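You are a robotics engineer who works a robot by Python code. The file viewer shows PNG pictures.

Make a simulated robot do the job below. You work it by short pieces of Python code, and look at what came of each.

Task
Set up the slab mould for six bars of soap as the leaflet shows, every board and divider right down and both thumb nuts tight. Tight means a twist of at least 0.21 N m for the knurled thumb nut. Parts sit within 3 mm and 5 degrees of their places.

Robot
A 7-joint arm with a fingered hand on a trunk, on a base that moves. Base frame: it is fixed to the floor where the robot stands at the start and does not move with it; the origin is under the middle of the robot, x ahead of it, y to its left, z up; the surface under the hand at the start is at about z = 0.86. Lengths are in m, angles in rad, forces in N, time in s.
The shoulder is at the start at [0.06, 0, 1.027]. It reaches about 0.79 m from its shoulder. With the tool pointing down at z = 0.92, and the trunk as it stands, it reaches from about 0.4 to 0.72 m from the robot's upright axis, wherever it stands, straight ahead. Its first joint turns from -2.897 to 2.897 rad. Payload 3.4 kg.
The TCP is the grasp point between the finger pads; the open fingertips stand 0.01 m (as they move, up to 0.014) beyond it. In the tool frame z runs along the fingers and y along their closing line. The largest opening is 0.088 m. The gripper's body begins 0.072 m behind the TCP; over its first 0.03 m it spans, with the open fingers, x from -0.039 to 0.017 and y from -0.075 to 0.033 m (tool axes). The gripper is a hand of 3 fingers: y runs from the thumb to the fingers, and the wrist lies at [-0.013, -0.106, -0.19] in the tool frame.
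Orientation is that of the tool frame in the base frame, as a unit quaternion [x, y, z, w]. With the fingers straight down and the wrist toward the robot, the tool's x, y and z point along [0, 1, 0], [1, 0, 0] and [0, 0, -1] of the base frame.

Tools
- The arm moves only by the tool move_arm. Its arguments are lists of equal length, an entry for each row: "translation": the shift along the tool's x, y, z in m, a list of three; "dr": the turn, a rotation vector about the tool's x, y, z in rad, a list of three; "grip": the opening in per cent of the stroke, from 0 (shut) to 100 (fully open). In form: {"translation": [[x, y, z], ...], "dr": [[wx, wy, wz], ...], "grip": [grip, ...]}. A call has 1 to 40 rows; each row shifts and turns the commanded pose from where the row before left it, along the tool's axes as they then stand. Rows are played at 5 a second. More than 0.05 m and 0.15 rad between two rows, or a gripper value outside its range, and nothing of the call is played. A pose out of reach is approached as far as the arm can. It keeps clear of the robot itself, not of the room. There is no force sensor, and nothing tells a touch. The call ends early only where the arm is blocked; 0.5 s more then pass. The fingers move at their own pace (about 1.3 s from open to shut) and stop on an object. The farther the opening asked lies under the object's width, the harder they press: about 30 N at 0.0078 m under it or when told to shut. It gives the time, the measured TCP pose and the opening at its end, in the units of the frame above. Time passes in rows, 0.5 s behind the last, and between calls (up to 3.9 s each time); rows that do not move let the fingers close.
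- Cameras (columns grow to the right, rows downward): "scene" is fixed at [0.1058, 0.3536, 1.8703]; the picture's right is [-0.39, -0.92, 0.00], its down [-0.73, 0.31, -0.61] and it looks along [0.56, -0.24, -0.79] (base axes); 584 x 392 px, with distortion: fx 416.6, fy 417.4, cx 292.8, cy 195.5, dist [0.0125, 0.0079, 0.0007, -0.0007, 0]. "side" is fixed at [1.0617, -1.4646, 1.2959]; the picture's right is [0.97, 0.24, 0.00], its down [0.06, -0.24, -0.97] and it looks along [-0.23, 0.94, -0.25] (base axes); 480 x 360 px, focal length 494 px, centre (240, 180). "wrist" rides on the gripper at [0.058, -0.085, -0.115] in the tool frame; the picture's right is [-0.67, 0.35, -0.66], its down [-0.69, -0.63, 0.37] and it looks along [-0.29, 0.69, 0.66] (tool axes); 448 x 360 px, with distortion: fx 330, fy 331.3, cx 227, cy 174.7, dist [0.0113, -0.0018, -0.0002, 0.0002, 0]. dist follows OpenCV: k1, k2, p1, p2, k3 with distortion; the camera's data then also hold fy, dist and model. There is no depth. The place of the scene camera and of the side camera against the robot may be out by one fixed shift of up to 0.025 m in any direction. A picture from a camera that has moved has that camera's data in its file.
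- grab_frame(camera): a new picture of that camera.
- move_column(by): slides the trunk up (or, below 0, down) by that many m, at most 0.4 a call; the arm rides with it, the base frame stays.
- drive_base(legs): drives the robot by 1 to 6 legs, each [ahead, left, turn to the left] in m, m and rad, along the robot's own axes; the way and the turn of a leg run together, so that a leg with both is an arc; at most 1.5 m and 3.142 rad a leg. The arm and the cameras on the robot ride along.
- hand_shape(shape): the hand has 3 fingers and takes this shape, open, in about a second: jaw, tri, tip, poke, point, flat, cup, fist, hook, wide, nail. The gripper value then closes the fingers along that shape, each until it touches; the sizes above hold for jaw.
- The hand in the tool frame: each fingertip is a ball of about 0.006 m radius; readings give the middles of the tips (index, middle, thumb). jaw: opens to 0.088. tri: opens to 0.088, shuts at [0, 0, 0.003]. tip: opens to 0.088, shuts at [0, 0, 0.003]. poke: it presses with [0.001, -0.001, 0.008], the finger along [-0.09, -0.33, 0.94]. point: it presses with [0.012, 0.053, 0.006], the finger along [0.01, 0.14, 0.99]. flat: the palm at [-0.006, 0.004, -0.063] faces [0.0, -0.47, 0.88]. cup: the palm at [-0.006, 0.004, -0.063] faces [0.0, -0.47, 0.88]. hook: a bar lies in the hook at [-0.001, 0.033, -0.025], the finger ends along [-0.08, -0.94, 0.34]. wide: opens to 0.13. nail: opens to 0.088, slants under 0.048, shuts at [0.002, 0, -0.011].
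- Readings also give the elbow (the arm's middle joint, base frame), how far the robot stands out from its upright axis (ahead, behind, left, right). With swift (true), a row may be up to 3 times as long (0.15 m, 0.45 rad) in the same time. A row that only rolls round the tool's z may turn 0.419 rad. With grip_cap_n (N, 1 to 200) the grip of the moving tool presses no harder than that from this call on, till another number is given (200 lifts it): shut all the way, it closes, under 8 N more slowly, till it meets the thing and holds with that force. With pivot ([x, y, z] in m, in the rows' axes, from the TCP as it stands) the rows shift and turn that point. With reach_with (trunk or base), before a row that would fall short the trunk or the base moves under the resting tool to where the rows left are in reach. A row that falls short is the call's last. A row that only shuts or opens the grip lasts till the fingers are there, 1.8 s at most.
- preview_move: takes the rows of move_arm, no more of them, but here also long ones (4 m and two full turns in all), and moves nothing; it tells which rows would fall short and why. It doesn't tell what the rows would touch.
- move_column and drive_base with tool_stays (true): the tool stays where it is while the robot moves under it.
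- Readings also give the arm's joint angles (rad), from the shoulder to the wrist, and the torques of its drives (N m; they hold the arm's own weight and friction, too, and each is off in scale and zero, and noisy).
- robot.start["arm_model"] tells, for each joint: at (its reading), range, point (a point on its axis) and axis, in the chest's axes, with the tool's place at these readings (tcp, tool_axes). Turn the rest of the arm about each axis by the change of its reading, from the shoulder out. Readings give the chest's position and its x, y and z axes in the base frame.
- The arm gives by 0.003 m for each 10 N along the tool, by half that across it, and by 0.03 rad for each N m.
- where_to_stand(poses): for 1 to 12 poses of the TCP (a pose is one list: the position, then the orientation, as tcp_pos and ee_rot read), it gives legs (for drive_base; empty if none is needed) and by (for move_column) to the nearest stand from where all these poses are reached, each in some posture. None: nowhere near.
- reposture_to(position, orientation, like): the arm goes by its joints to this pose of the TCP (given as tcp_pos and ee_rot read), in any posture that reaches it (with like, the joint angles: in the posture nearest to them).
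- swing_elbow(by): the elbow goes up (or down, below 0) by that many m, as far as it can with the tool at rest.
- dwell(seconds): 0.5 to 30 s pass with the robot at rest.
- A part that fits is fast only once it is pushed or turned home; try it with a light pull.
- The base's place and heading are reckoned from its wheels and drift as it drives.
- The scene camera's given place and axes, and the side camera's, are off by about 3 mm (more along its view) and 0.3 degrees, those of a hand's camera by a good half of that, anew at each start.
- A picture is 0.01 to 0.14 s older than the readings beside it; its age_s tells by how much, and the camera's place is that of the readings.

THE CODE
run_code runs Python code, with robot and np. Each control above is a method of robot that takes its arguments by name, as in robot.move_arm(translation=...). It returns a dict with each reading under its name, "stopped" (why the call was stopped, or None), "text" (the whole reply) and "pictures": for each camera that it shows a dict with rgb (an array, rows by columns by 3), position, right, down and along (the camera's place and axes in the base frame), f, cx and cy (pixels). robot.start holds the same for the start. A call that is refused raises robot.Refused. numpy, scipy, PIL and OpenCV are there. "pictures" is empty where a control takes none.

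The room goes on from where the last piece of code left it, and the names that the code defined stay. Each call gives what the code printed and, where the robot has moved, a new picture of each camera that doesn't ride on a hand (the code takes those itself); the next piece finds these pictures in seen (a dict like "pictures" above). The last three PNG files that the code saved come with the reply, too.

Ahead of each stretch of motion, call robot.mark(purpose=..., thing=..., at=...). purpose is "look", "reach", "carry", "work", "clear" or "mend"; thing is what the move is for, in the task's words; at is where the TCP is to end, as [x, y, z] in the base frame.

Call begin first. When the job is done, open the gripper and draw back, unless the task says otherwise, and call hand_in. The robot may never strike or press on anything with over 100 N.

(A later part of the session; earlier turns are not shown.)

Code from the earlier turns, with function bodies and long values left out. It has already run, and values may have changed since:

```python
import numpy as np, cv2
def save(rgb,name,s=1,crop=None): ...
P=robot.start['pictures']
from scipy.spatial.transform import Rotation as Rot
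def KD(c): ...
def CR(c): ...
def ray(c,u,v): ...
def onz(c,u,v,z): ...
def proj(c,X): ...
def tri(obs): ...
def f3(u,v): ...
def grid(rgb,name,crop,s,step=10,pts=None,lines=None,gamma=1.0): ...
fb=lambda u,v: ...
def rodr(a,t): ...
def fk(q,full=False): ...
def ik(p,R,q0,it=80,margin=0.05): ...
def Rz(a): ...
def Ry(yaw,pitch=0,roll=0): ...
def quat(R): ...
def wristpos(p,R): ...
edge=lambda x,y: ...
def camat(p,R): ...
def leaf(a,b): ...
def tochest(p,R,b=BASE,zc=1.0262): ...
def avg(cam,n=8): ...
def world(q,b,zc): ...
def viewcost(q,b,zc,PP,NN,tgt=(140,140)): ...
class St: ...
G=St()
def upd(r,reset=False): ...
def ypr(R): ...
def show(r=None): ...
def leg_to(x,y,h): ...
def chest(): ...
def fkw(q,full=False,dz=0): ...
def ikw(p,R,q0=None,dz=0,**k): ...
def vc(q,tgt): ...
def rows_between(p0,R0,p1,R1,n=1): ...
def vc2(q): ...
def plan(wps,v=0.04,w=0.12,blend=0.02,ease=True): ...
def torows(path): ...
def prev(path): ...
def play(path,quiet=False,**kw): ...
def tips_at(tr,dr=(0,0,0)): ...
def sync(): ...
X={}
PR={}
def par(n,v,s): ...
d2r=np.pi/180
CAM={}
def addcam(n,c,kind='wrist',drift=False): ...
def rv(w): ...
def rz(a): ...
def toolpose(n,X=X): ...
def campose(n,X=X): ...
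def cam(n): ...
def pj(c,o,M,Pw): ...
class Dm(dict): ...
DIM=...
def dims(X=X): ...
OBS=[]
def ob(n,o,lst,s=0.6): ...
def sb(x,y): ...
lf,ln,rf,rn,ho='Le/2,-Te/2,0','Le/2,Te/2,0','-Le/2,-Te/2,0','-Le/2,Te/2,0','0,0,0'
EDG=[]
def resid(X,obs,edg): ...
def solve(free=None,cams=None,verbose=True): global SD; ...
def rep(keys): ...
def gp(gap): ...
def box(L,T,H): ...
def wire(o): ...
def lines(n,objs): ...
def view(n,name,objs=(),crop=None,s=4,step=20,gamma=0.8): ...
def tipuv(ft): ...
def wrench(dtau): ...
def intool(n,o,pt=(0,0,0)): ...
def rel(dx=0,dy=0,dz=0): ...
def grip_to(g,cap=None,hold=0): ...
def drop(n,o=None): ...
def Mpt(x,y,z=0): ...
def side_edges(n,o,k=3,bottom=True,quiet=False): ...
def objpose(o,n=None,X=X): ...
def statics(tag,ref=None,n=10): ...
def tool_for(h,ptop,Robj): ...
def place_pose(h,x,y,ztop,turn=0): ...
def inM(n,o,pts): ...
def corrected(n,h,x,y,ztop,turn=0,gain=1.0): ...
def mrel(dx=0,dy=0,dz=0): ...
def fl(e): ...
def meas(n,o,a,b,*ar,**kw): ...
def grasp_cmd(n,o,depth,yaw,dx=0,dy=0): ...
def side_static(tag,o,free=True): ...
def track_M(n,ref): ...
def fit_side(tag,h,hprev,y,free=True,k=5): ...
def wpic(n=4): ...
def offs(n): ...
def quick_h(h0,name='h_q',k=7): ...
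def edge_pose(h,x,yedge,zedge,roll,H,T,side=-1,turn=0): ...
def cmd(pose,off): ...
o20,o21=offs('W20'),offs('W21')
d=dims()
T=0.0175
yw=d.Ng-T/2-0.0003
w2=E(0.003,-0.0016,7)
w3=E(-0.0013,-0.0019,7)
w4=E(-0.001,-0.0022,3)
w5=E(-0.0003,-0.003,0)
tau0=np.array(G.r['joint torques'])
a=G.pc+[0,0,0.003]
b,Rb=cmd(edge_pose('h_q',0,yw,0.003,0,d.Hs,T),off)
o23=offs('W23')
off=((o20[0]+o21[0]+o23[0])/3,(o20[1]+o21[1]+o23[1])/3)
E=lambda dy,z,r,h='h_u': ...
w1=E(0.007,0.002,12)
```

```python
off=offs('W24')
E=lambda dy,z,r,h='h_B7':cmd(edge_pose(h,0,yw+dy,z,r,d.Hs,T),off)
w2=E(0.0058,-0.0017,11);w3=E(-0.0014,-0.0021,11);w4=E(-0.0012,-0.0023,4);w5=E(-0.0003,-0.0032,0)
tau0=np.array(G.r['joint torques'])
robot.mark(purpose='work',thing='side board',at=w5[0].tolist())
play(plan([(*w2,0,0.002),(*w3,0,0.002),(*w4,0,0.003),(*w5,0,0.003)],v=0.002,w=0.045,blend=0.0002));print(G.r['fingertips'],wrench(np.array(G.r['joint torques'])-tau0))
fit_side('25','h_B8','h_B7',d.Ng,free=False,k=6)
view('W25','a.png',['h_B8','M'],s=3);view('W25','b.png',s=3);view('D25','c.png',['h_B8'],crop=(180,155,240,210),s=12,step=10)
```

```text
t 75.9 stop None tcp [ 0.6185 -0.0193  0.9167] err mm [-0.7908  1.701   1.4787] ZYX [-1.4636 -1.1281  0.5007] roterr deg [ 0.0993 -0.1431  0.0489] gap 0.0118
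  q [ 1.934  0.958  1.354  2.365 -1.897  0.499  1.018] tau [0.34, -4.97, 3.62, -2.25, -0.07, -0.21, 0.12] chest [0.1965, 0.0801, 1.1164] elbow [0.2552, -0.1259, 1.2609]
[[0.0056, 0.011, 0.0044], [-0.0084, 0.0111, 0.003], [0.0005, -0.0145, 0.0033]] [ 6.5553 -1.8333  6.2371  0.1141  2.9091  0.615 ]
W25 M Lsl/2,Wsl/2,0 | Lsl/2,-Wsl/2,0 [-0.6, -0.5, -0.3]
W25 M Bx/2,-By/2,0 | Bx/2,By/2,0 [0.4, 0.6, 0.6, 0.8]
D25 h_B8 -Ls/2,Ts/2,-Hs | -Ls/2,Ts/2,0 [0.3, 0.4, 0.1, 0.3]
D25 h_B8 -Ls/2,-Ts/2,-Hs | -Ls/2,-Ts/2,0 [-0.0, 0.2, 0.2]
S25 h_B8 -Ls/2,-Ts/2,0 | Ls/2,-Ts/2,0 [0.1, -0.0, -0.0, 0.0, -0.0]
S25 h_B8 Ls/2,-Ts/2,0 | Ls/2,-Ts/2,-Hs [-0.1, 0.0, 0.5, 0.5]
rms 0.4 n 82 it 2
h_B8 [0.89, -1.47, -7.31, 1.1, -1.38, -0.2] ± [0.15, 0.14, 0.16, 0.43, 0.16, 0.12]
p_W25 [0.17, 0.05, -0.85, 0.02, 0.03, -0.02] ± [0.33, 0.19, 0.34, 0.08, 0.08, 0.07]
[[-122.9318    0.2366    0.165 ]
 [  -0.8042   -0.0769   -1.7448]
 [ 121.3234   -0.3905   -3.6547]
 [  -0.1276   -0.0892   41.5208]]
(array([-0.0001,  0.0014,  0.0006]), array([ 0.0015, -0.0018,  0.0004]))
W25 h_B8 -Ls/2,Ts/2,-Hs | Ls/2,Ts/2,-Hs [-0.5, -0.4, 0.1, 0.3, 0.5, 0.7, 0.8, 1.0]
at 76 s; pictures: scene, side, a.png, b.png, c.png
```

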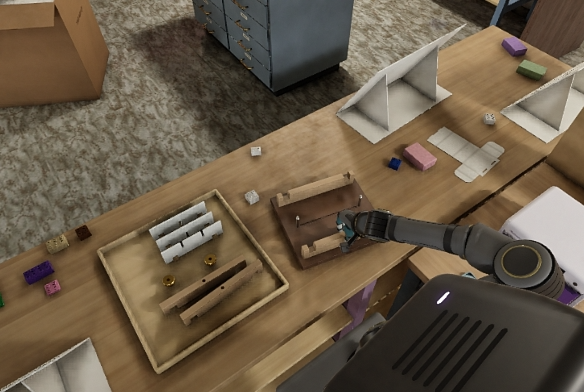

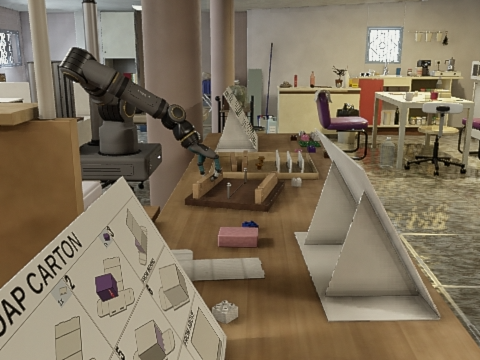

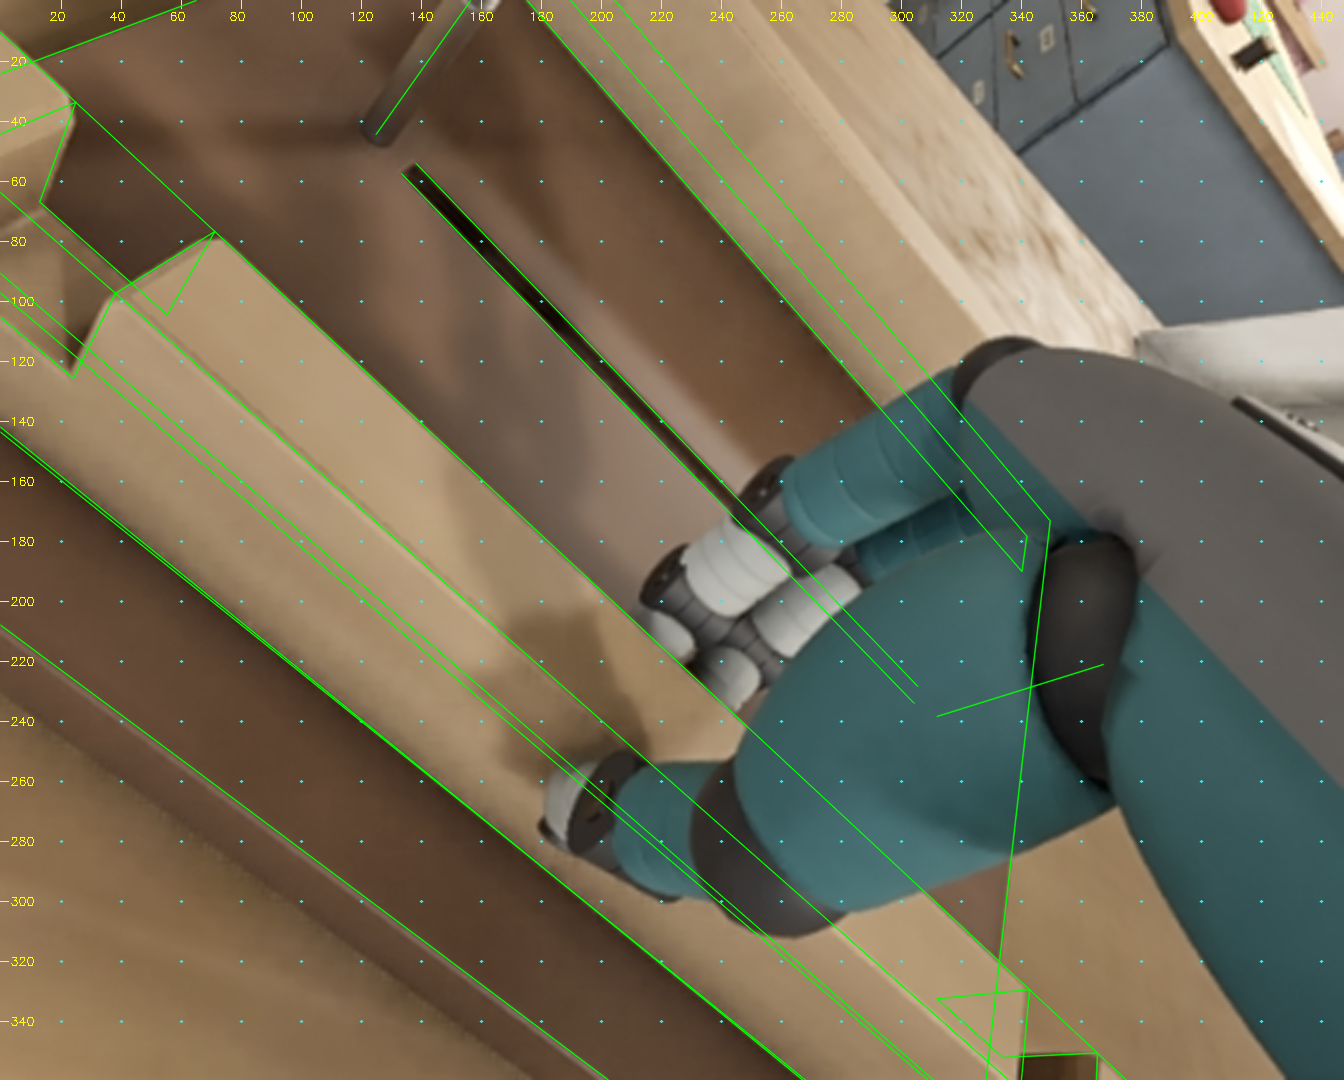

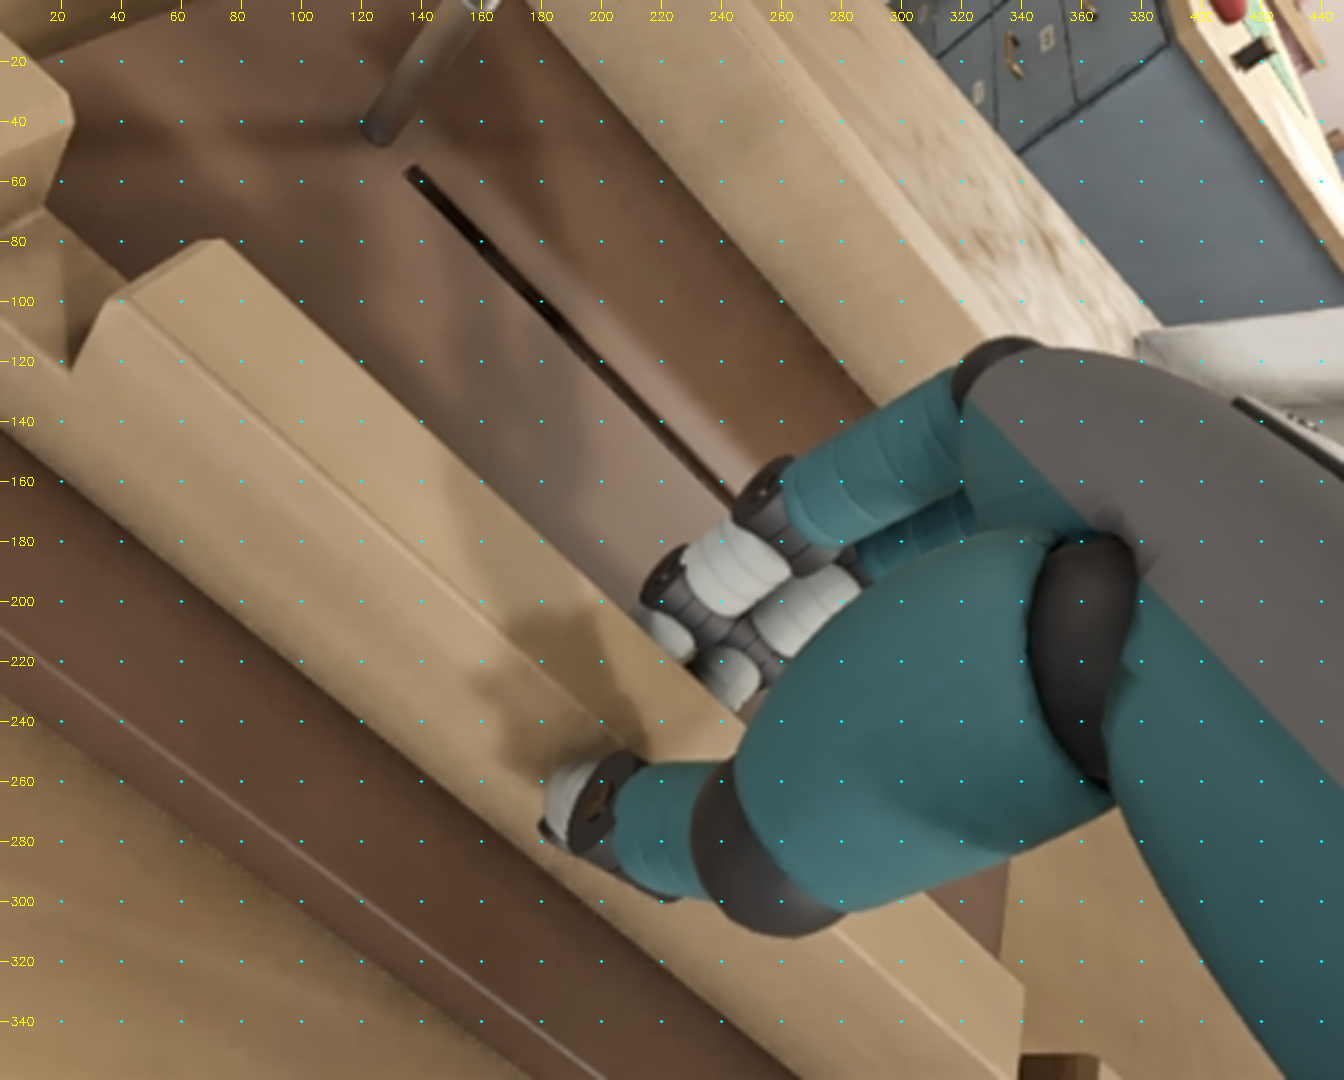

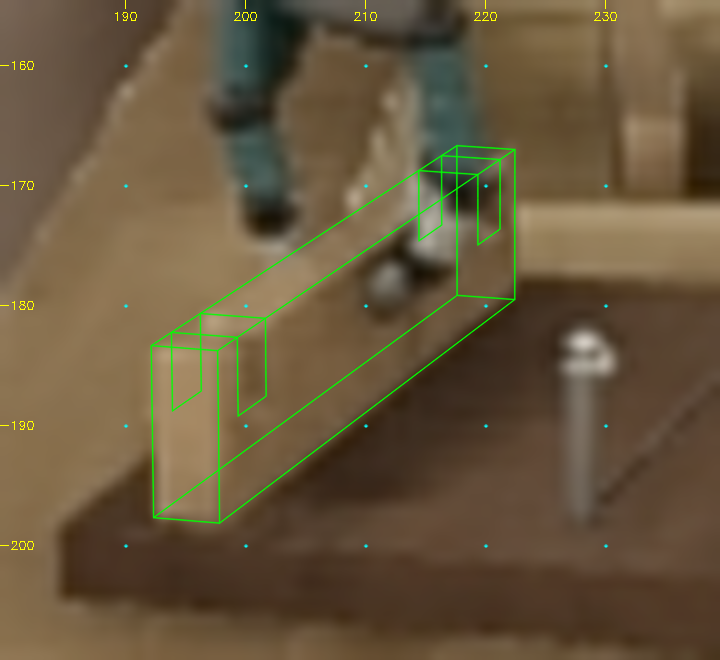

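```python
import inspect
show()
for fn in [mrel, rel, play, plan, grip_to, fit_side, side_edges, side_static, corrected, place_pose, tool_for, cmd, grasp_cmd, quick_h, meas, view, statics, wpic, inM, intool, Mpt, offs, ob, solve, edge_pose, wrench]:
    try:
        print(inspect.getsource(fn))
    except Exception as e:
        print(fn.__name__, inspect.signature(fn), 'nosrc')
```

```text
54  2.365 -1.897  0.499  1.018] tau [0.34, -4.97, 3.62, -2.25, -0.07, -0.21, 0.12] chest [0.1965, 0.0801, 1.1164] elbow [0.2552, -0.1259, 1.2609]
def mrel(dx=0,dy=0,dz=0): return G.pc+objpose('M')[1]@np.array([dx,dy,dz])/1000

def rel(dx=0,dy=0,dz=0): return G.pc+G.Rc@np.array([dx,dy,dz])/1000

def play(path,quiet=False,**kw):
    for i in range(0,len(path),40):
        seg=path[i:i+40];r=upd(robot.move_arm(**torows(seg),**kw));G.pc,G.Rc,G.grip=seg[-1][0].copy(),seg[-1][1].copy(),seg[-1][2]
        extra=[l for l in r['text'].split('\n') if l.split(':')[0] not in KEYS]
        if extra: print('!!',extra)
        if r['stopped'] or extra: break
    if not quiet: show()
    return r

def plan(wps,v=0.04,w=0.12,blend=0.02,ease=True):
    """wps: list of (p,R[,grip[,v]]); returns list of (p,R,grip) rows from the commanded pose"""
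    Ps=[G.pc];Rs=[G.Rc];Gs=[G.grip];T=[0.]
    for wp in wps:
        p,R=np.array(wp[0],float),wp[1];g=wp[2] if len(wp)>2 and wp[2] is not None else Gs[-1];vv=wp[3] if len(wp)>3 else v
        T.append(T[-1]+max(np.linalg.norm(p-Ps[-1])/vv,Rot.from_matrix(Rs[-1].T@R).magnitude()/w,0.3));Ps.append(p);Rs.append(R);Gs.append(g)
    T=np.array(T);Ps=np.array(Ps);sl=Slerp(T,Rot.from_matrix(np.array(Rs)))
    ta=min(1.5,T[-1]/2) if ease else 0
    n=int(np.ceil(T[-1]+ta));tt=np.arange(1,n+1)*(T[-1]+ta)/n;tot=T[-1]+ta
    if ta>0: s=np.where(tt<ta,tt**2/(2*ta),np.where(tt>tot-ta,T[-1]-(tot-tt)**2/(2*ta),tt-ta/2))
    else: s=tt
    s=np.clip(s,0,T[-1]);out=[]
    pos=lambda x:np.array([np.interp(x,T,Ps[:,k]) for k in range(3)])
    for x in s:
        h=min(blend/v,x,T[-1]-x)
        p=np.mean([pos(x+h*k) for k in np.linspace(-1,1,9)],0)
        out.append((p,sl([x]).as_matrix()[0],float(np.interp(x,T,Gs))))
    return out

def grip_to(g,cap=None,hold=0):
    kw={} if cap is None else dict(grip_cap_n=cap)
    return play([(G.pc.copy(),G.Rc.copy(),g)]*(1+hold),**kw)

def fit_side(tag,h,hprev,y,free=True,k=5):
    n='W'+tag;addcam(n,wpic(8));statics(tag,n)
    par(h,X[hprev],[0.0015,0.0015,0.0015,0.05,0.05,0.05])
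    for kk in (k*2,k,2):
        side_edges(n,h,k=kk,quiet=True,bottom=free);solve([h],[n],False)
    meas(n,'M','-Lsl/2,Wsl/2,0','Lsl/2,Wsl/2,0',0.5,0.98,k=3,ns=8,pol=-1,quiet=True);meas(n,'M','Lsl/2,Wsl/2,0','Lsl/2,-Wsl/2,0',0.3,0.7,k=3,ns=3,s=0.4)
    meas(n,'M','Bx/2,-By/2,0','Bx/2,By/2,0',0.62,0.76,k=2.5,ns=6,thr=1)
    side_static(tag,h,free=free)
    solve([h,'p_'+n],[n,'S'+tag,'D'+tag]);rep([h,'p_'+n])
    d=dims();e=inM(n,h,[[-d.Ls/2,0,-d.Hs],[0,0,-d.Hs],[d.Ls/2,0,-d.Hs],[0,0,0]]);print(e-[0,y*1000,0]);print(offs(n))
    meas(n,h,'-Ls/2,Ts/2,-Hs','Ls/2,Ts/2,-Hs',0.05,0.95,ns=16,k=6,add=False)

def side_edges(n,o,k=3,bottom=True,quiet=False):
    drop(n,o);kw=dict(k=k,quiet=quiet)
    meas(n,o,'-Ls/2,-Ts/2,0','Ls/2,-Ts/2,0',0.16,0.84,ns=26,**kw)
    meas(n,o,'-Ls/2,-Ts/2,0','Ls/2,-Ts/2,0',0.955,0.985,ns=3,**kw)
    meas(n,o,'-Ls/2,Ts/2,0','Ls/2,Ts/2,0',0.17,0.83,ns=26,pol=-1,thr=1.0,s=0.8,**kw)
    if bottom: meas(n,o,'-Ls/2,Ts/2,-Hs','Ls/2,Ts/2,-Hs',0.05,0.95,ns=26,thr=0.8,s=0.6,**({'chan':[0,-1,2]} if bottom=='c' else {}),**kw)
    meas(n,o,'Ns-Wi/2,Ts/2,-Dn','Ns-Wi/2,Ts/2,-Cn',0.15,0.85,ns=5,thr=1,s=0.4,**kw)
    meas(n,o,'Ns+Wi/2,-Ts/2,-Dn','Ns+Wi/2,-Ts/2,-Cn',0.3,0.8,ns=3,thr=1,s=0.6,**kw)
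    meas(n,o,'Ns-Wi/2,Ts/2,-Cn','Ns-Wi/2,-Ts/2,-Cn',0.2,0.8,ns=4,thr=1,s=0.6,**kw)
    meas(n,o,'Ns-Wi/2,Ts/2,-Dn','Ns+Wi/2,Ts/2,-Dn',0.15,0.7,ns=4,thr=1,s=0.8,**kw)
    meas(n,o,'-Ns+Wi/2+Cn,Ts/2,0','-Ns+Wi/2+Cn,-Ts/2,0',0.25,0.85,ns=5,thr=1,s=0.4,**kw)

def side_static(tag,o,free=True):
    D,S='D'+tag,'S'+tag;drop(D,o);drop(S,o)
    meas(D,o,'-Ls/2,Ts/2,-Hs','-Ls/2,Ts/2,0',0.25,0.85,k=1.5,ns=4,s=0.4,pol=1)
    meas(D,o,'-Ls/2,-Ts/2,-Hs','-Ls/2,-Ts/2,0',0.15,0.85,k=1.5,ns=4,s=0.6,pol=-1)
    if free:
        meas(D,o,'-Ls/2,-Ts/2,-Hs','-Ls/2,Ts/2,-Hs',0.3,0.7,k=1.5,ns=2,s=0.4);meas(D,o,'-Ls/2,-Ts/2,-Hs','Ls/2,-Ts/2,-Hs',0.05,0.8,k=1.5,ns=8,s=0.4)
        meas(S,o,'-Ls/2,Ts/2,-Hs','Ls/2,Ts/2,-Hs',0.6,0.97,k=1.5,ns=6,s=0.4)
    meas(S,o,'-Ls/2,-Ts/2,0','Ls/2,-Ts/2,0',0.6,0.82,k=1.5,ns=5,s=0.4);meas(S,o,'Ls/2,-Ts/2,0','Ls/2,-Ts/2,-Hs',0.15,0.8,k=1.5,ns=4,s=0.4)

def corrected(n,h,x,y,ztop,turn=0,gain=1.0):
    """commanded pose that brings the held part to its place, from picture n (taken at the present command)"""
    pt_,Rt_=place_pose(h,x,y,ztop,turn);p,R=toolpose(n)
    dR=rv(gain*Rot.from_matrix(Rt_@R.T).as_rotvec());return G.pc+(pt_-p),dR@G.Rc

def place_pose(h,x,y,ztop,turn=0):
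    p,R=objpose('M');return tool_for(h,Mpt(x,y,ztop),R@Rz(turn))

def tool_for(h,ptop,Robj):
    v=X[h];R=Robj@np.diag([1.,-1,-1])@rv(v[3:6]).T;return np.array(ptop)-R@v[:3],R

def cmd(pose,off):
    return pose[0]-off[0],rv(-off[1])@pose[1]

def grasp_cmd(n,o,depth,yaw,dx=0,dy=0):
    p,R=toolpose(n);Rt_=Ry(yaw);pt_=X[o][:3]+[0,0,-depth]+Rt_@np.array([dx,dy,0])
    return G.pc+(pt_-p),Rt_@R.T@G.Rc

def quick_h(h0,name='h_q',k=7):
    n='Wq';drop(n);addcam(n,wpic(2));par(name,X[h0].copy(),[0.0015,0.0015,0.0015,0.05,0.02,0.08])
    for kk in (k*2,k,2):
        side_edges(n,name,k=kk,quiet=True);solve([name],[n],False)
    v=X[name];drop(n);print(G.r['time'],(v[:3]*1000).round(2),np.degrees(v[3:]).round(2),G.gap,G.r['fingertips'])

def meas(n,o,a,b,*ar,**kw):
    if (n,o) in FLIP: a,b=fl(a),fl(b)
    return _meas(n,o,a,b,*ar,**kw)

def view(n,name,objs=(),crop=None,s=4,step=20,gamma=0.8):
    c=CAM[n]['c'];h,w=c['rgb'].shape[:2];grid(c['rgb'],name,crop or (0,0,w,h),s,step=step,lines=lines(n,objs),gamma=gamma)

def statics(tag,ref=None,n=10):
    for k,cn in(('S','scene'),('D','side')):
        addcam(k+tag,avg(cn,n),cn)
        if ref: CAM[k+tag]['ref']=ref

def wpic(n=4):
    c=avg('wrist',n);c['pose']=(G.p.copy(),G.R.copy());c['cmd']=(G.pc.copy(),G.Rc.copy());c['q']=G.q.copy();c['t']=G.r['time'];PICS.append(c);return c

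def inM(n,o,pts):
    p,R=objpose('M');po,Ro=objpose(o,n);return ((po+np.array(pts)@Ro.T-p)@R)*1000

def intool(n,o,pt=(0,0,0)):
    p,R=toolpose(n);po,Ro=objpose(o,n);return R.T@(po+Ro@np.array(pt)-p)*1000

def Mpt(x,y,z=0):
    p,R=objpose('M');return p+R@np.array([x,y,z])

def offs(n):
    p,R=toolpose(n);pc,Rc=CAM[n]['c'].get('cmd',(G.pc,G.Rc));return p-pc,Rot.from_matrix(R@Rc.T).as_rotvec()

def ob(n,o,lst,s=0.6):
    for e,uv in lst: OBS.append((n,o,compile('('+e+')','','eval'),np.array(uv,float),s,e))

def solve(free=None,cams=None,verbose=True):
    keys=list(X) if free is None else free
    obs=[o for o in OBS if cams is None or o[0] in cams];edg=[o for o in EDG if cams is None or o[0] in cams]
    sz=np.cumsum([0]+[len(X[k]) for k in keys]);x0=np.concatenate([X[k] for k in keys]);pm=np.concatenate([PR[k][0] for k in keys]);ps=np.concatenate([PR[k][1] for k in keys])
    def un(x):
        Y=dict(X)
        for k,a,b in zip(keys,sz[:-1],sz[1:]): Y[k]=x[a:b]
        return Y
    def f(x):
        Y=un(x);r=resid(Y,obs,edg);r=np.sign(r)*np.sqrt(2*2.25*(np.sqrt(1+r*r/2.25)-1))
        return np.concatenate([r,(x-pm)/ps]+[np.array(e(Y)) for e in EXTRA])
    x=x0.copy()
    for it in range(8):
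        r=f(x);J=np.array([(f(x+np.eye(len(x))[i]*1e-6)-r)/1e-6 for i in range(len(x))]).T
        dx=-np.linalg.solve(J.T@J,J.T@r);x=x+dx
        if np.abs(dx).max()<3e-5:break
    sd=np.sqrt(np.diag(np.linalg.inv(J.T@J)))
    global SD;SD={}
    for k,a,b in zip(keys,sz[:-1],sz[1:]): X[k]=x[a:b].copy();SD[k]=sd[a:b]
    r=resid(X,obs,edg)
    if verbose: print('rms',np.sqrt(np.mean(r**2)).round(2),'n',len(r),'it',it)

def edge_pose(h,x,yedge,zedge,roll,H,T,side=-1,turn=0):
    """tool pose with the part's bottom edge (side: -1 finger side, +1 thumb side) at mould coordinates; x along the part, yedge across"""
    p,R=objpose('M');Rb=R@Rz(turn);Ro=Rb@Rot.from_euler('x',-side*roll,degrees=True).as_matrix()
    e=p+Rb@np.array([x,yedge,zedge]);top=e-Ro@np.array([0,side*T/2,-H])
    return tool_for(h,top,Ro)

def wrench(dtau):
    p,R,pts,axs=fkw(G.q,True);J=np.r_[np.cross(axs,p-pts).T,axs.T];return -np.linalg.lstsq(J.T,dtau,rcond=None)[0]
at 76 s; pictures: none, as the robot has not moved
```

```python
tau0=np.array(G.r['joint_torques']) if 'joint_torques' in G.r else None
print(list(G.r.keys()))
d=dims()
print(inM('W25','h_B8',[[-d.Ls/2,0,-d.Hs],[0,0,-d.Hs],[d.Ls/2,0,-d.Hs],[0,0,0]]) if 'h_B8' in X else [k for k in X if k.startswith('h_')])
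print(G.pc,G.p,ypr(G.Rc),ypr(G.R))
print({k:round(v*1000,2) for k,v in vars(d).items()})
```

```text
['stopped', 'text', 'time', 'tcp_pos', 'ee_rot', 'finger_gap', 'shape', 'fingertips', 'joint angles', 'joint torques', 'elbow', "joints allow a turn about the tool's z of", 'trunk travel left (down, up)', 'robot x, y, heading', 'stands out', 'chest position', 'chest axes', 'pictures']
[[-122.9318   93.8251    0.165 ]
 [  -0.8042   93.5115   -1.7448]
 [ 121.3234   93.198    -3.6547]
 [  -0.1276   93.4993   41.5208]]
[ 0.6193 -0.021   0.9152] [ 0.6185 -0.0193  0.9167] [-1.5106 -0.9876  0.3976] [-1.4636 -1.1281  0.5007]
{}
at 76 s; pictures: none, as the robot has not moved
```

```python
tq=lambda: np.array(G.r['joint torques'])
t0=tq()
p1=mrel(1.6,0,0);p2=mrel(1.5,0,-2.0)
robot.mark(purpose='carry',thing='second side board',at=p2.tolist())
play([(p1,G.Rc,G.grip),(p1,G.Rc,G.grip),(p2,G.Rc,G.grip)],grip_cap_n=9)
print(wrench(tq()-t0))
fit_side('26','h_B9','h_B8',d.Ng,free=False)
view('W26','/tmp/a.png',['h_B9','M'],s=2,step=40)
```

```text
t 76.8 stop None tcp [ 0.6186 -0.0186  0.914 ] err mm [-0.7209  0.9013  0.7787] ZYX [-1.4636 -1.1281  0.5007] roterr deg [ 0.0993 -0.1431  0.0489] gap 0.0118
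  q [ 1.929  0.963  1.351  2.367 -1.913  0.504  1.031] tau [-0.91, -4.78, 3.75, -1.79, 0.06, -0.48, 0.17] chest [0.1965, 0.0798, 1.1164] elbow [0.2577, -0.1256, 1.2601]
[-3.6169 -2.1289  1.5004  0.1688 -0.7361 -0.0317]
W26 M Lsl/2,Wsl/2,0 | Lsl/2,-Wsl/2,0 [-0.6, -0.5, -0.4]
W26 M Bx/2,-By/2,0 | Bx/2,By/2,0 [-0.1, -0.0, 0.1, -0.2]
D26 h_B9 -Ls/2,Ts/2,-Hs | -Ls/2,Ts/2,0 [0.1, 0.2, 0.2, 0.3]
D26 h_B9 -Ls/2,-Ts/2,-Hs | -Ls/2,-Ts/2,0 [0.4, 0.4, 0.4]
S26 h_B9 -Ls/2,-Ts/2,0 | Ls/2,-Ts/2,0 [0.2, 0.1, 0.2, 0.2, 0.1]
S26 h_B9 Ls/2,-Ts/2,0 | Ls/2,-Ts/2,-Hs [0.2, 0.2, 0.2, 0.2]
rms 0.37 n 82 it 2
h_B9 [0.43, -1.42, -7.26, 1.1, -0.75, -0.19] ± [0.14, 0.14, 0.16, 0.43, 0.16, 0.12]
p_W26 [0.4, -0.12, 0.05, 0.02, 0.01, -0.03] ± [0.33, 0.19, 0.33, 0.08, 0.08, 0.07]
[[-121.5259   -0.0038   -2.9669]
 [   0.6146   -0.4968   -3.5651]
 [ 122.7551   -0.9897   -4.1633]
 [   0.8265   -0.5154   39.7053]]
(array([0.0003, 0.0013, 0.0009]), array([ 0.0012, -0.0016, -0.0011]))
W26 h_B9 -Ls/2,Ts/2,-Hs | Ls/2,Ts/2,-Hs [1.3, 1.4, 1.4, 1.4, 1.5, 1.5, 1.6, 1.6]
at 77 s; pictures: scene, side, a.png
```

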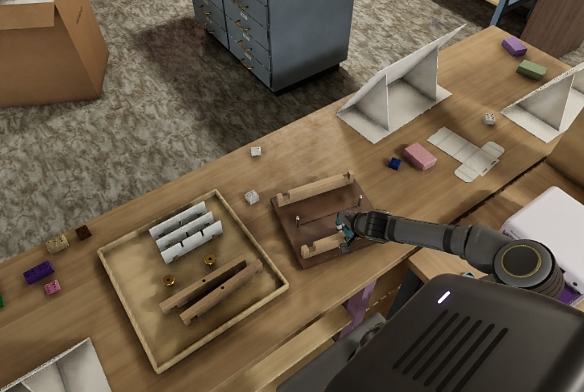

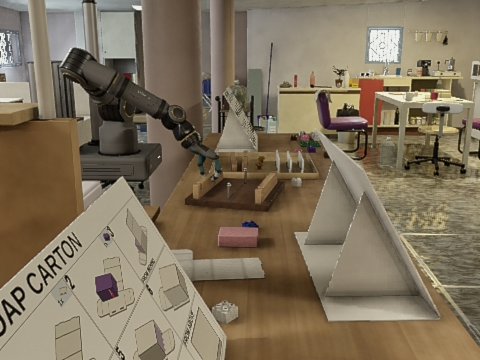

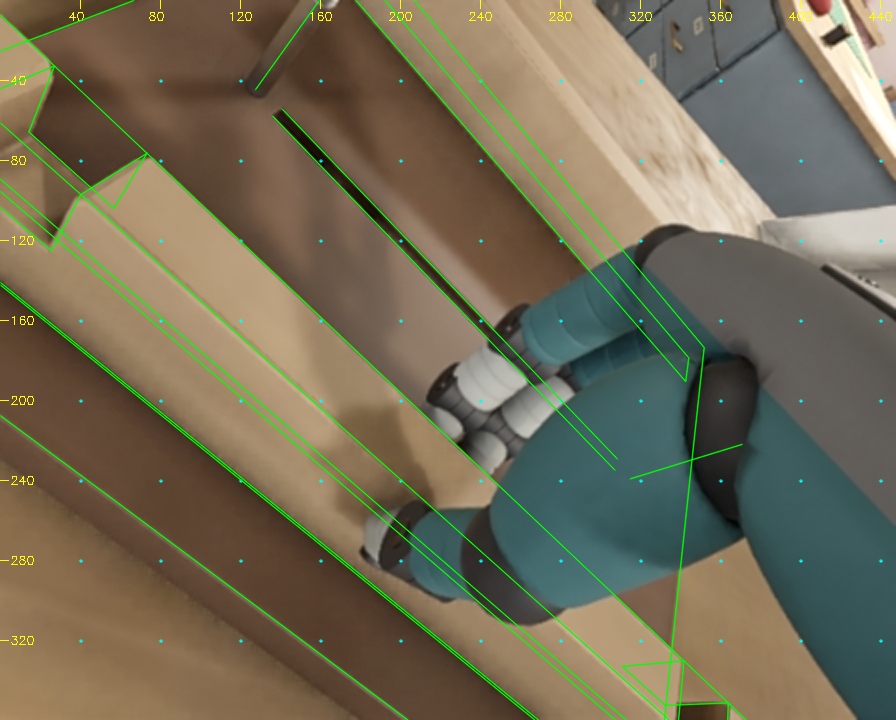

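```python
view('S26','/tmp/a.png',['E1','E2','N1','N2'],crop=(145,240,285,340),s=7,step=10)
view('D26','/tmp/b.png',['E1','E2','h_B9'],crop=(180,130,300,210),s=8,step=10)
print(DIM if isinstance(DIM,(list,dict)) else None); print(X['dims'] if 'dims' in X else list(X)[:60])
print(lf,ln,rf,rn,ho)
print([ (o[0],o[5]) for o in OBS if o[1]=='E2'])
print(set((o[0]) for o in EDG if o[1]=='E2'))
```

```text
{'Ls': (0.247, 0.01), 'Ts': (0.018, 0.003), 'Hs': (0.04, 0.006), 'Ns': (0.1, 0.005), 'Wn': (0.022, 0.004), 'Dn': (0.02, 0.004), 'Le': (0.235, 0.01), 'Te': (0.016, 0.003), 'He': (0.036, 0.006), 'Ng': (0.094, 0.005), 'Wg': (0.02, 0.003), 'Lg': (0.25, 0.01), 'Hst': (0.05, 0.01), 'Ld': (0.18, 0.01), 'Lc': (0.17, 0.01), 'Hd': (0.04, 0.008), 'Hc': (0.04, 0.008), 'Td': (0.003, 0.0005), 'Bx': (0.27, 0.01), 'By': (0.25, 0.01), 'Lsl': (0.18, 0.01), 'Wsl': (0.005, 0.002), 'Nd': (0.03, 0.004), 'Wm': (0.022, 0.004), 'Dm': (0.018, 0.004), 'Dsl': (0.023, 0.005), 'Wi': (0.018, 0.002), 'Cn': (0.002, 0.001)}
['he', 'scene', 'side', 'drift', 'Ls', 'Ts', 'Hs', 'Ns', 'Wn', 'Dn', 'Le', 'Te', 'He', 'Ng', 'Wg', 'Lg', 'Hst', 'Ld', 'Lc', 'Hd', 'Hc', 'Td', 'Bx', 'By', 'Lsl', 'Wsl', 'Nd', 'Wm', 'Dm', 'A', 'B', 'E2', 'E1', 'D1', 'D2', 'D3', 'M', 'N1', 'N2', 'p_W0', 'p_W1', 'p_W2', 'p_W3', 'p_W4', 'p_W5', 'A2', 'p_W6', 'Dsl', 'p_W7', 'p_W8', 'A3', 'p_W9', 'p_W10', 'h_A', 'Wi', 'Cn', 'p_W11', 'h_A1', 'p_W12', 'h_A2']
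Le/2,-Te/2,0 Le/2,Te/2,0 -Le/2,-Te/2,0 -Le/2,Te/2,0 0,0,0
[('W1', 'Le/2,-Te/2,0'), ('W1', 'Le/2,Te/2,0'), ('W1', '-Le/2,-Te/2,0'), ('W1', '-Le/2,Te/2,0'), ('W1', '0,0,0'), ('W0', 'Le/2,-Te/2,0'), ('W0', 'Le/2,Te/2,0'), ('W0', '0,0,0'), ('W2', 'Le/2,-Te/2,0'), ('W2', 'Le/2,Te/2,0'), ('S', 'Le/2,-Te/2,0'), ('S', '-Le/2,-Te/2,0'), ('S', '-Le/2,Te/2,0'), ('S', '0,0,0'), ('W4', '0,0,0'), ('W4', 'Le/2,-Te/2,0'), ('W4', 'Le/2,Te/2,0'), ('W4', 'Le/2,Te/2,-He'), ('W4', 'Ng+Wm/2,Te/2,-He+Dm'), ('W4', 'Ng-Wm/2,Te/2,-He+Dm'), ('W5', '0,0,0'), ('W6', 'Le/2,-Te/2,0'), ('W6', 'Le/2,Te/2,0'), ('W6', '-Le/2,Te/2,0')]
{'W1', 'S', 'W4', 'W6'}
at 77 s; pictures: a.png, b.png
```

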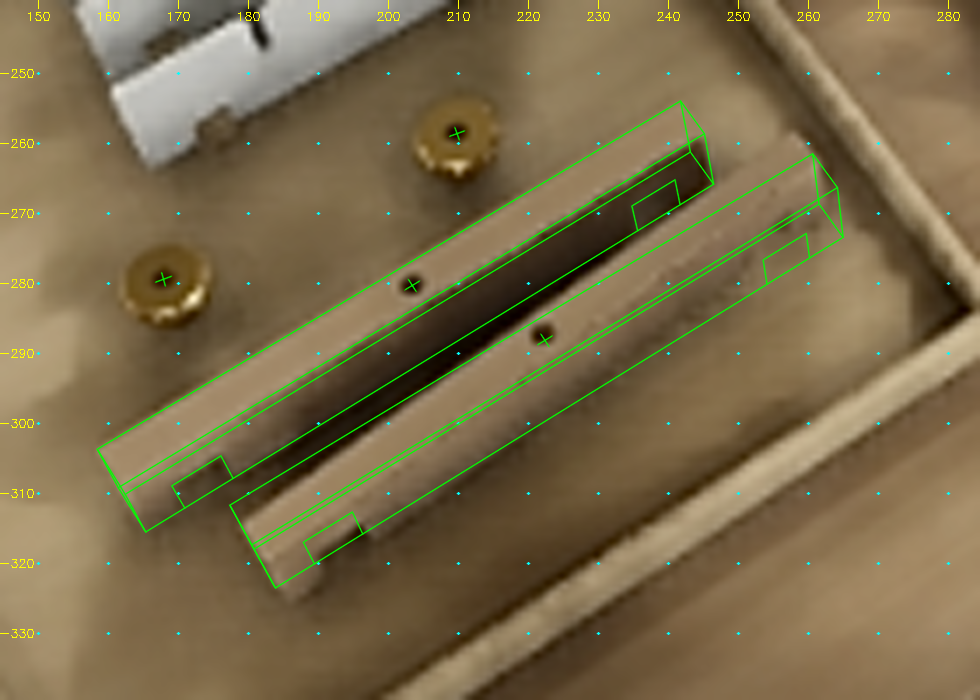

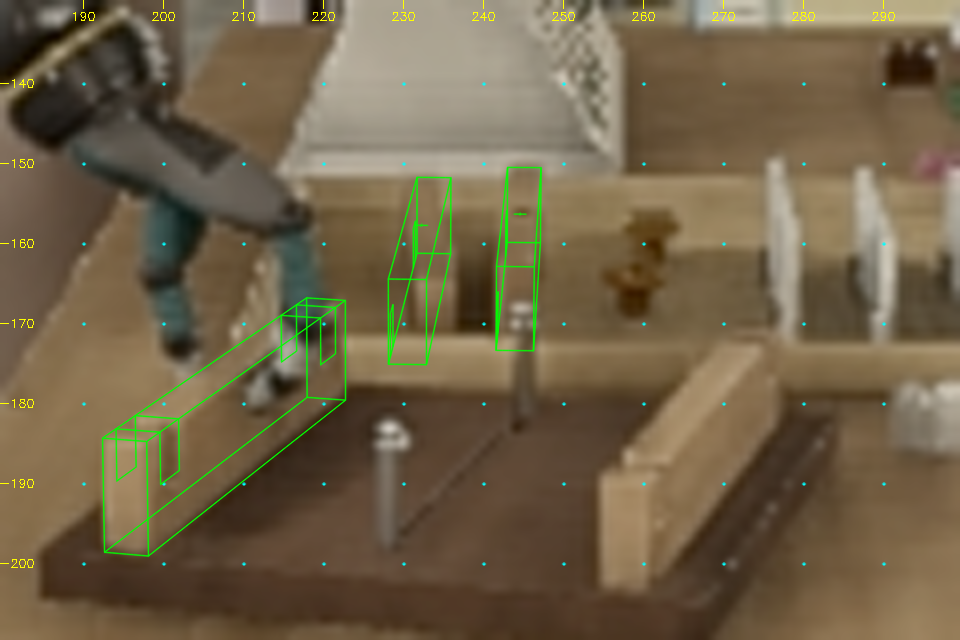

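```python
print(X['E2'],PR['E2'])
d=dims();print({k:round(float(X[k][0])*1000,2) for k in DIM})
```

```text
[0.6035 0.3297 0.906  1.7739] (array([0.59  , 0.33  , 0.9   , 1.7802]), array([0.05, 0.05, 0.05, 0.1 ]))
{'Ls': 244.29, 'Ts': 17.06, 'Hs': 43.27, 'Ns': 97.81, 'Wn': 20.56, 'Dn': 19.86, 'Le': 236.12, 'Te': 17.14, 'He': 39.28, 'Ng': 93.59, 'Wg': 18.51, 'Lg': 246.72, 'Hst': 47.63, 'Ld': 174.53, 'Lc': 167.89, 'Hd': 54.32, 'Hc': 49.35, 'Td': 3.16, 'Bx': 269.6, 'By': 247.67, 'Lsl': 177.42, 'Wsl': 5.9, 'Nd': 30.38, 'Wm': 18.85, 'Dm': 19.8, 'Dsl': 23.74, 'Wi': 19.35, 'Cn': 1.81}
at 77 s; pictures: none, as the robot has not moved
```

```python
par('E2b',X['E2']+[0,0,0,np.radians(4.5)],[0.005,0.005,0.0002,0.05])
ob('S26','E2b',[(ho,(222.1,287.4)),(lf,(179.4,314.8)),(rf,(258.0,258.0))],0.6)
solve(['E2b'],['S26'])
meas('S26','E2b','-Le/2,-Te/2,0','Le/2,-Te/2,0',0.1,0.9,k=1.5,ns=12,s=0.4)
solve(['E2b'],['S26']);rep(['E2b'])
meas('S26','E1','-Le/2,-Te/2,0','Le/2,-Te/2,0',0.1,0.9,k=1.5,ns=12,s=0.4,add=False)
meas('S26','E1','-Le/2,Te/2,0','Le/2,Te/2,0',0.1,0.9,k=1.5,ns=12,s=0.4,add=False)
p1,R1=objpose('E1');p2,R2=objpose('E2b')
for s in (-0.1,0,0.02,0.05,0.1): print(s,(R1.T@(p2+R2@[s,-d.Te/2,0]-p1)*1000).round(1))
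rep(['E1'])
```

```text
rms 0.25 n 15 it 2
S26 E2b -Le/2,-Te/2,0 | Le/2,-Te/2,0 [-0.4, 0.1, 0.1, 0.2, 0.3, 0.4, 0.4, 0.4, 0.4, 0.4, 0.5, 0.5]
rms 0.36 n 27 it 2
E2b [605.8, 329.38, 905.98, 106.72] ± [0.41, 0.82, 0.2, 0.28]
S26 E1 -Le/2,-Te/2,0 | Le/2,-Te/2,0 [-0.1, -0.0, -0.0, 0.1, 0.1, 0.1, 0.1, 0.0, 0.0, 0.0, 0.0, 0.1]
S26 E1 -Le/2,Te/2,0 | Le/2,Te/2,0 [-0.2, -0.2, -0.3, -0.3, -0.3, -0.2, -0.2, -0.2, -0.3, -0.3, -0.4, -0.6]
-0.1 [-128.1   28.    -0.1]
0 [-28.4  35.8  -0.1]
0.02 [-8.4 37.3 -0.1]
0.05 [21.5 39.7 -0.1]
0.1 [71.3 43.5 -0.1]
E1 [642.95, 367.17, 906.09, 102.27] ± [0.0, 0.0, 0.0, 0.0]
at 77 s; pictures: none, as the robot has not moved
```

```python
t0=tq();p2=mrel(0,0,-2.5)
pE=X['E1'][:3]+[0,0,0.022];RE=Ry(12.27)
robot.mark(purpose='work',thing='second side board',at=p2.tolist())
play([(p2,G.Rc,G.grip)]*2,grip_cap_n=9)
print(wrench(tq()-t0))
fit_side('27','h_B10','h_B9',d.Ng,free=False)
```

```text
t 77.4 stop None tcp [ 0.619  -0.0192  0.9126] err mm [-0.3209  0.3013  1.8787] ZYX [-1.6264 -1.2894  0.5045] roterr deg [ 0.0986 -0.3046 -0.1137] gap 0.0125
  q [ 1.922  0.97   1.344  2.363 -1.925  0.506  1.038] tau [-1.42, -4.23, 1.93, -1.13, 0.27, -0.22, 0.17] chest [0.1945, 0.0789, 1.1162] elbow [0.2607, -0.1305, 1.2571]
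[-3.0957 -0.4116  7.5053 -0.003  -0.3143 -0.0096]
W27 M Lsl/2,Wsl/2,0 | Lsl/2,-Wsl/2,0 [0.0, 0.1, 0.2]
W27 M Bx/2,-By/2,0 | Bx/2,By/2,0 [-0.5, -0.6, -0.6, -0.5]
D27 h_B10 -Ls/2,Ts/2,-Hs | -Ls/2,Ts/2,0 [0.2, 0.3, 0.3, 0.3]
D27 h_B10 -Ls/2,-Ts/2,-Hs | -Ls/2,-Ts/2,0 [0.5, 0.6, 0.4, 0.4]
S27 h_B10 -Ls/2,-Ts/2,0 | Ls/2,-Ts/2,0 [0.2, 0.2, 0.2, 0.2, 0.2]
S27 h_B10 Ls/2,-Ts/2,0 | Ls/2,-Ts/2,-Hs [0.4, 0.5, 0.5, 0.4]
rms 0.36 n 83 it 2
h_B10 [0.46, -1.59, -8.53, 1.42, -0.77, -0.23] ± [0.14, 0.14, 0.16, 0.43, 0.16, 0.12]
p_W27 [0.58, 0.27, -0.22, 0.01, 0.02, -0.03] ± [0.33, 0.18, 0.33, 0.08, 0.08, 0.07]
[[-121.6995   -0.0921   -3.0596]
 [   0.4422   -0.4286   -3.4979]
 [ 122.5839   -0.7651   -3.9362]
 [   0.597    -0.6103   39.7724]]
(array([0.0006, 0.001 , 0.0022]), array([ 0.0029, -0.0033, -0.0005]))
W27 h_B10 -Ls/2,Ts/2,-Hs | Ls/2,Ts/2,-Hs [1.4, 1.4, 1.4, 1.4, 1.5, 1.5, 1.6, 1.7]
at 77 s; pictures: scene, side
```

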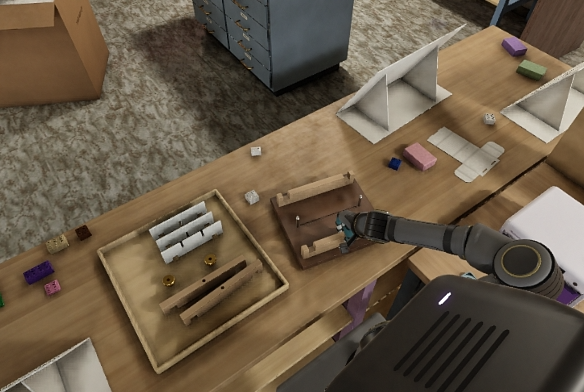

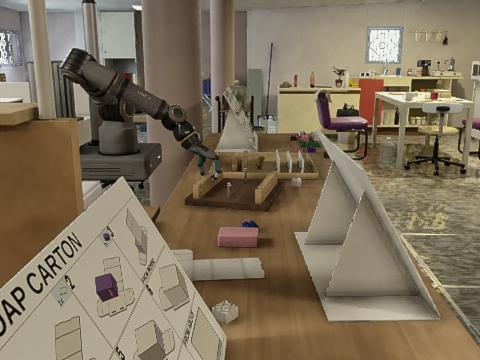

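```python
g=gp(0.030)
up=G.pc+[0,0,0.045]
robot.mark(purpose='clear',thing='second side board',at=up.tolist())
grip_to(g)
pE=X['E1'][:3]+[0,-0.0012,0.022];RE=Ry(12.27)
path=plan([(up,G.Rc,g,0.025),(pE+[-0.005,-0.04,0.04],RE,g),(pE,RE,g,0.025)],v=0.045)
print(len(path));print(prev(path))
robot.mark(purpose='reach',thing='first end board',at=pE.tolist())
play(path)
addcam('W28',wpic(6));statics('28','W28')
view('W28','/tmp/a.png',['E1','E2b','N1','N2'],s=2,step=40)
```

```text
t 78.7 stop None tcp [ 0.6196 -0.0185  0.9108] err mm [0.2791 1.0013 0.0787] ZYX [-1.6256 -1.1274  0.5022] roterr deg [ 0.1007 -0.1426 -0.1132] gap 0.0293
  q [ 1.916  0.977  1.335  2.363 -1.939  0.51   1.045] tau [-0.08, -5.83, 3.97, -2.58, -0.08, -0.25, 0.1] chest [0.1964, 0.0786, 1.1152] elbow [0.2617, -0.1293, 1.2557]
14
14 rows: every row is in reach
fingertips at the last pose, as now bent (base frame): [[0.663, 0.376, 0.925], [0.665, 0.362, 0.925], [0.622, 0.362, 0.925]]
True
t 82.6 stop None tcp [0.6439 0.3683 0.9291] err mm [0.9524 2.333  1.0108] ZYX [12.1791  0.0892 -0.072 ] roterr deg [-0.0892  0.0719 -0.0908] gap 0.0297
  q [ 0.496  0.929  1.194  1.967 -1.805  0.941  1.641] tau [0.39, -8.39, 4.39, -3.02, -0.16, -0.05, 0.07] chest [0.1959, 0.0798, 1.1155] elbow [0.4719, 0.0609, 1.2635]
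at 83 s; pictures: scene, side, a.png
```

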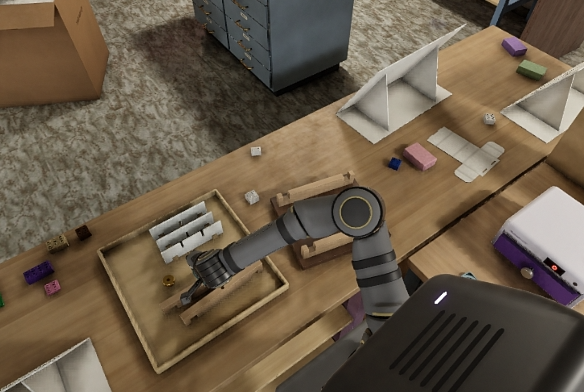

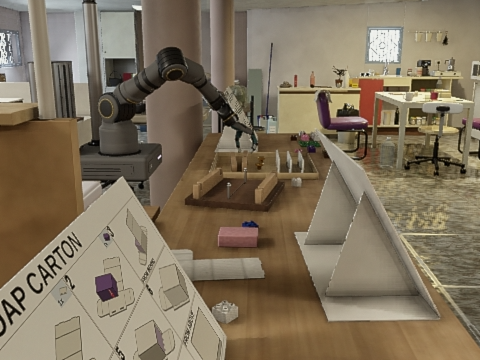

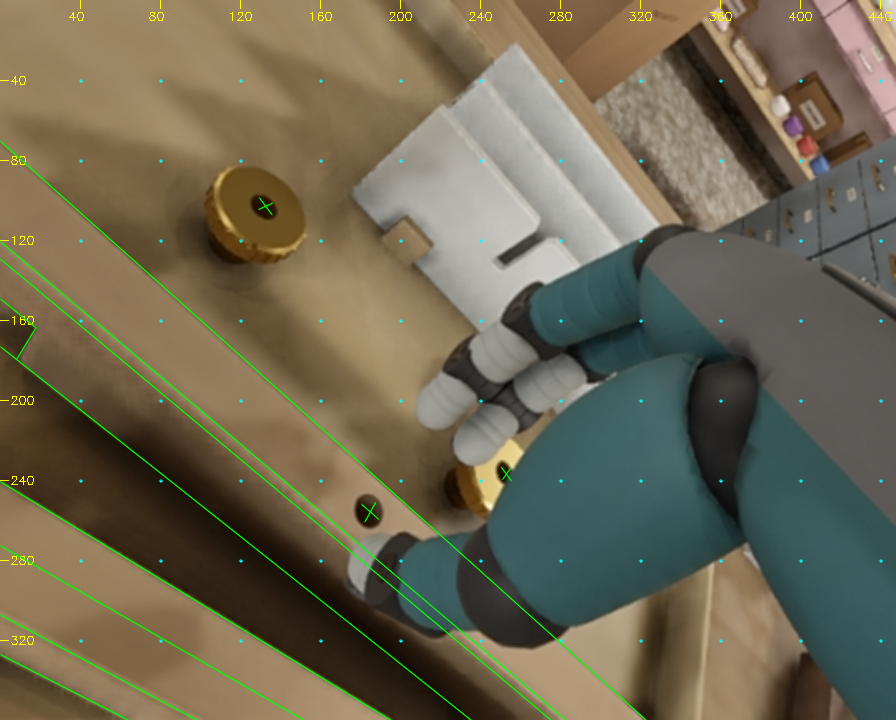

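```python
def blob(n,c,r=12,dark=True,chan=None):
    f=CAM[n]['c']['f32'];g=f.mean(2) if chan is None else f@np.array(chan,float)
    x0,y0=int(c[0]-r),int(c[1]-r);sub=g[y0:y0+2*r+1,x0:x0+2*r+1].astype(np.float32)
    import cv2
    up=cv2.resize(sub,None,fx=8,fy=8,interpolation=cv2.INTER_CUBIC)
    ci=up[up.shape[0]//2-10:up.shape[0]//2+10,up.shape[1]//2-10:up.shape[1]//2+10].mean();bo=np.median(np.r_[up[0],up[-1],up[:,0],up[:,-1]])
    m=((up<(ci+bo)/2) if dark else (up>(ci+bo)/2)).astype(np.uint8)
    nl,lab=cv2.connectedComponents(m);m=(lab==lab[up.shape[0]//2,up.shape[1]//2]).astype(np.uint8)
    ct=max(cv2.findContours(m,cv2.RETR_EXTERNAL,cv2.CHAIN_APPROX_NONE)[0],key=len)[:,0,:]
    pts=(ct+0.5)/8-0.5+[x0,y0];e=cv2.fitEllipse(pts.astype(np.float32));return np.array(e[0]),e,pts
c,e,pts=blob('W28',(184,255),13);print(c,e)
ob('W28','E1',[(ho,c)],0.3)
meas('W28','E1','-Le/2,-Te/2,0','Le/2,-Te/2,0',0.55,0.95,k=3,ns=14,thr=0.7,chan=[1,-1.5,1])
meas('W28','E1','-Le/2,Te/2,-He','Le/2,Te/2,-He',0.3,0.85,k=3,ns=14,thr=0.5,add=False)
meas('W28','E2b','-Le/2,-Te/2,0','Le/2,-Te/2,0',0.6,0.98,k=3,ns=10)
solve(['p_W28','E2b'],['W28','S26']);rep(['p_W28','E2b'])
print(intool('W28','E1'))
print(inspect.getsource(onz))
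cc=cam('W28');P=np.array([onz(cc,p,X['E1'][2]) for p in pts[::10]]);print((P.max(0)-P.min(0))*1000,P.mean(0))
```

```text
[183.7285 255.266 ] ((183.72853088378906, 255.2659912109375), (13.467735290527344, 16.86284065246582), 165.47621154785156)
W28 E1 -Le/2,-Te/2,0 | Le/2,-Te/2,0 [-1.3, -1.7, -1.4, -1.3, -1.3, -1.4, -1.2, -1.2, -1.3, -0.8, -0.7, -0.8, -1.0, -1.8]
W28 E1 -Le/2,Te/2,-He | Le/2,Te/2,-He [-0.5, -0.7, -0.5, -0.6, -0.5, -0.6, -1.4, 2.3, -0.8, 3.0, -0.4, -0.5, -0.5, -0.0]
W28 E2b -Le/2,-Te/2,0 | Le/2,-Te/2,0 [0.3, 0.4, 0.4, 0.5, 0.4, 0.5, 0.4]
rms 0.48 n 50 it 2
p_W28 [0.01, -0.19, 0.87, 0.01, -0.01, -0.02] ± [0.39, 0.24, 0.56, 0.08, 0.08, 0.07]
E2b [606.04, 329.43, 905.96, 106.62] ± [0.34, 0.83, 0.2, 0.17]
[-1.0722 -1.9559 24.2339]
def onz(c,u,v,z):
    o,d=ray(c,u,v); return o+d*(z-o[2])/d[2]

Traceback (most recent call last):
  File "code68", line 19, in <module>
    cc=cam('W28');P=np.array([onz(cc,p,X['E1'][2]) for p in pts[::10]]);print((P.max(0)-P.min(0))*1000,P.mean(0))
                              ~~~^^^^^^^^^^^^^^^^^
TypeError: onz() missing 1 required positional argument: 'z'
at 83 s; pictures: none, as the robot has not moved
```

```python
cc=cam('W28');P=np.array([onz(cc,*p,X['E1'][2]) for p in pts[::10]]);print((P.max(0)-P.min(0))*1000,P.mean(0))
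pg,Rg=grasp_cmd('W28','E1',0.008,12.27,dx=0.001)
robot.mark(purpose='reach',thing='first end board',at=pg.tolist())
t0=tq()
play(plan([(pg+[0,0,0.015],Rg),(pg,Rg)],v=0.012,blend=0.005))
addcam('W29',wpic(6))
c,e,pts=blob('W29',pj(CAM['W29']['c'],*campose('W29'),X['E1'][None,:3])[0],13);print(c,e)
print(intool('W29','E1'),wrench(tq()-t0))
view('W29','/tmp/a.png',['E1','E2b','N1','N2'],s=2,step=40)
```

```text
[8.1877 8.3395 0.    ] [0.6432 0.3672 0.9061]
t 84.0 stop None tcp [0.6423 0.3669 0.8953] err mm [ 1.2796  1.4198 -0.5576] ZYX [12.5014  0.      0.    ] roterr deg [-0.0133  0.0641  0.0636] gap 0.0297
  q [ 0.466  0.995  1.127  1.979 -1.92   0.929  1.714] tau [-0.32, -7.75, 4.07, -3.17, -0.34, -0.03, 0.13] chest [0.1968, 0.0816, 1.1136] elbow [0.4849, 0.0676, 1.2462]
[227.0595 231.4816] ((227.05946350097656, 231.4816131591797), (13.570222854614258, 19.649885177612305), 159.30535888671875)
[ -0.2128   0.7052 -10.911 ] [-1.3912 -3.7867  3.8339  0.463   0.3608  0.3641]
at 84 s; pictures: scene, side, a.png
```

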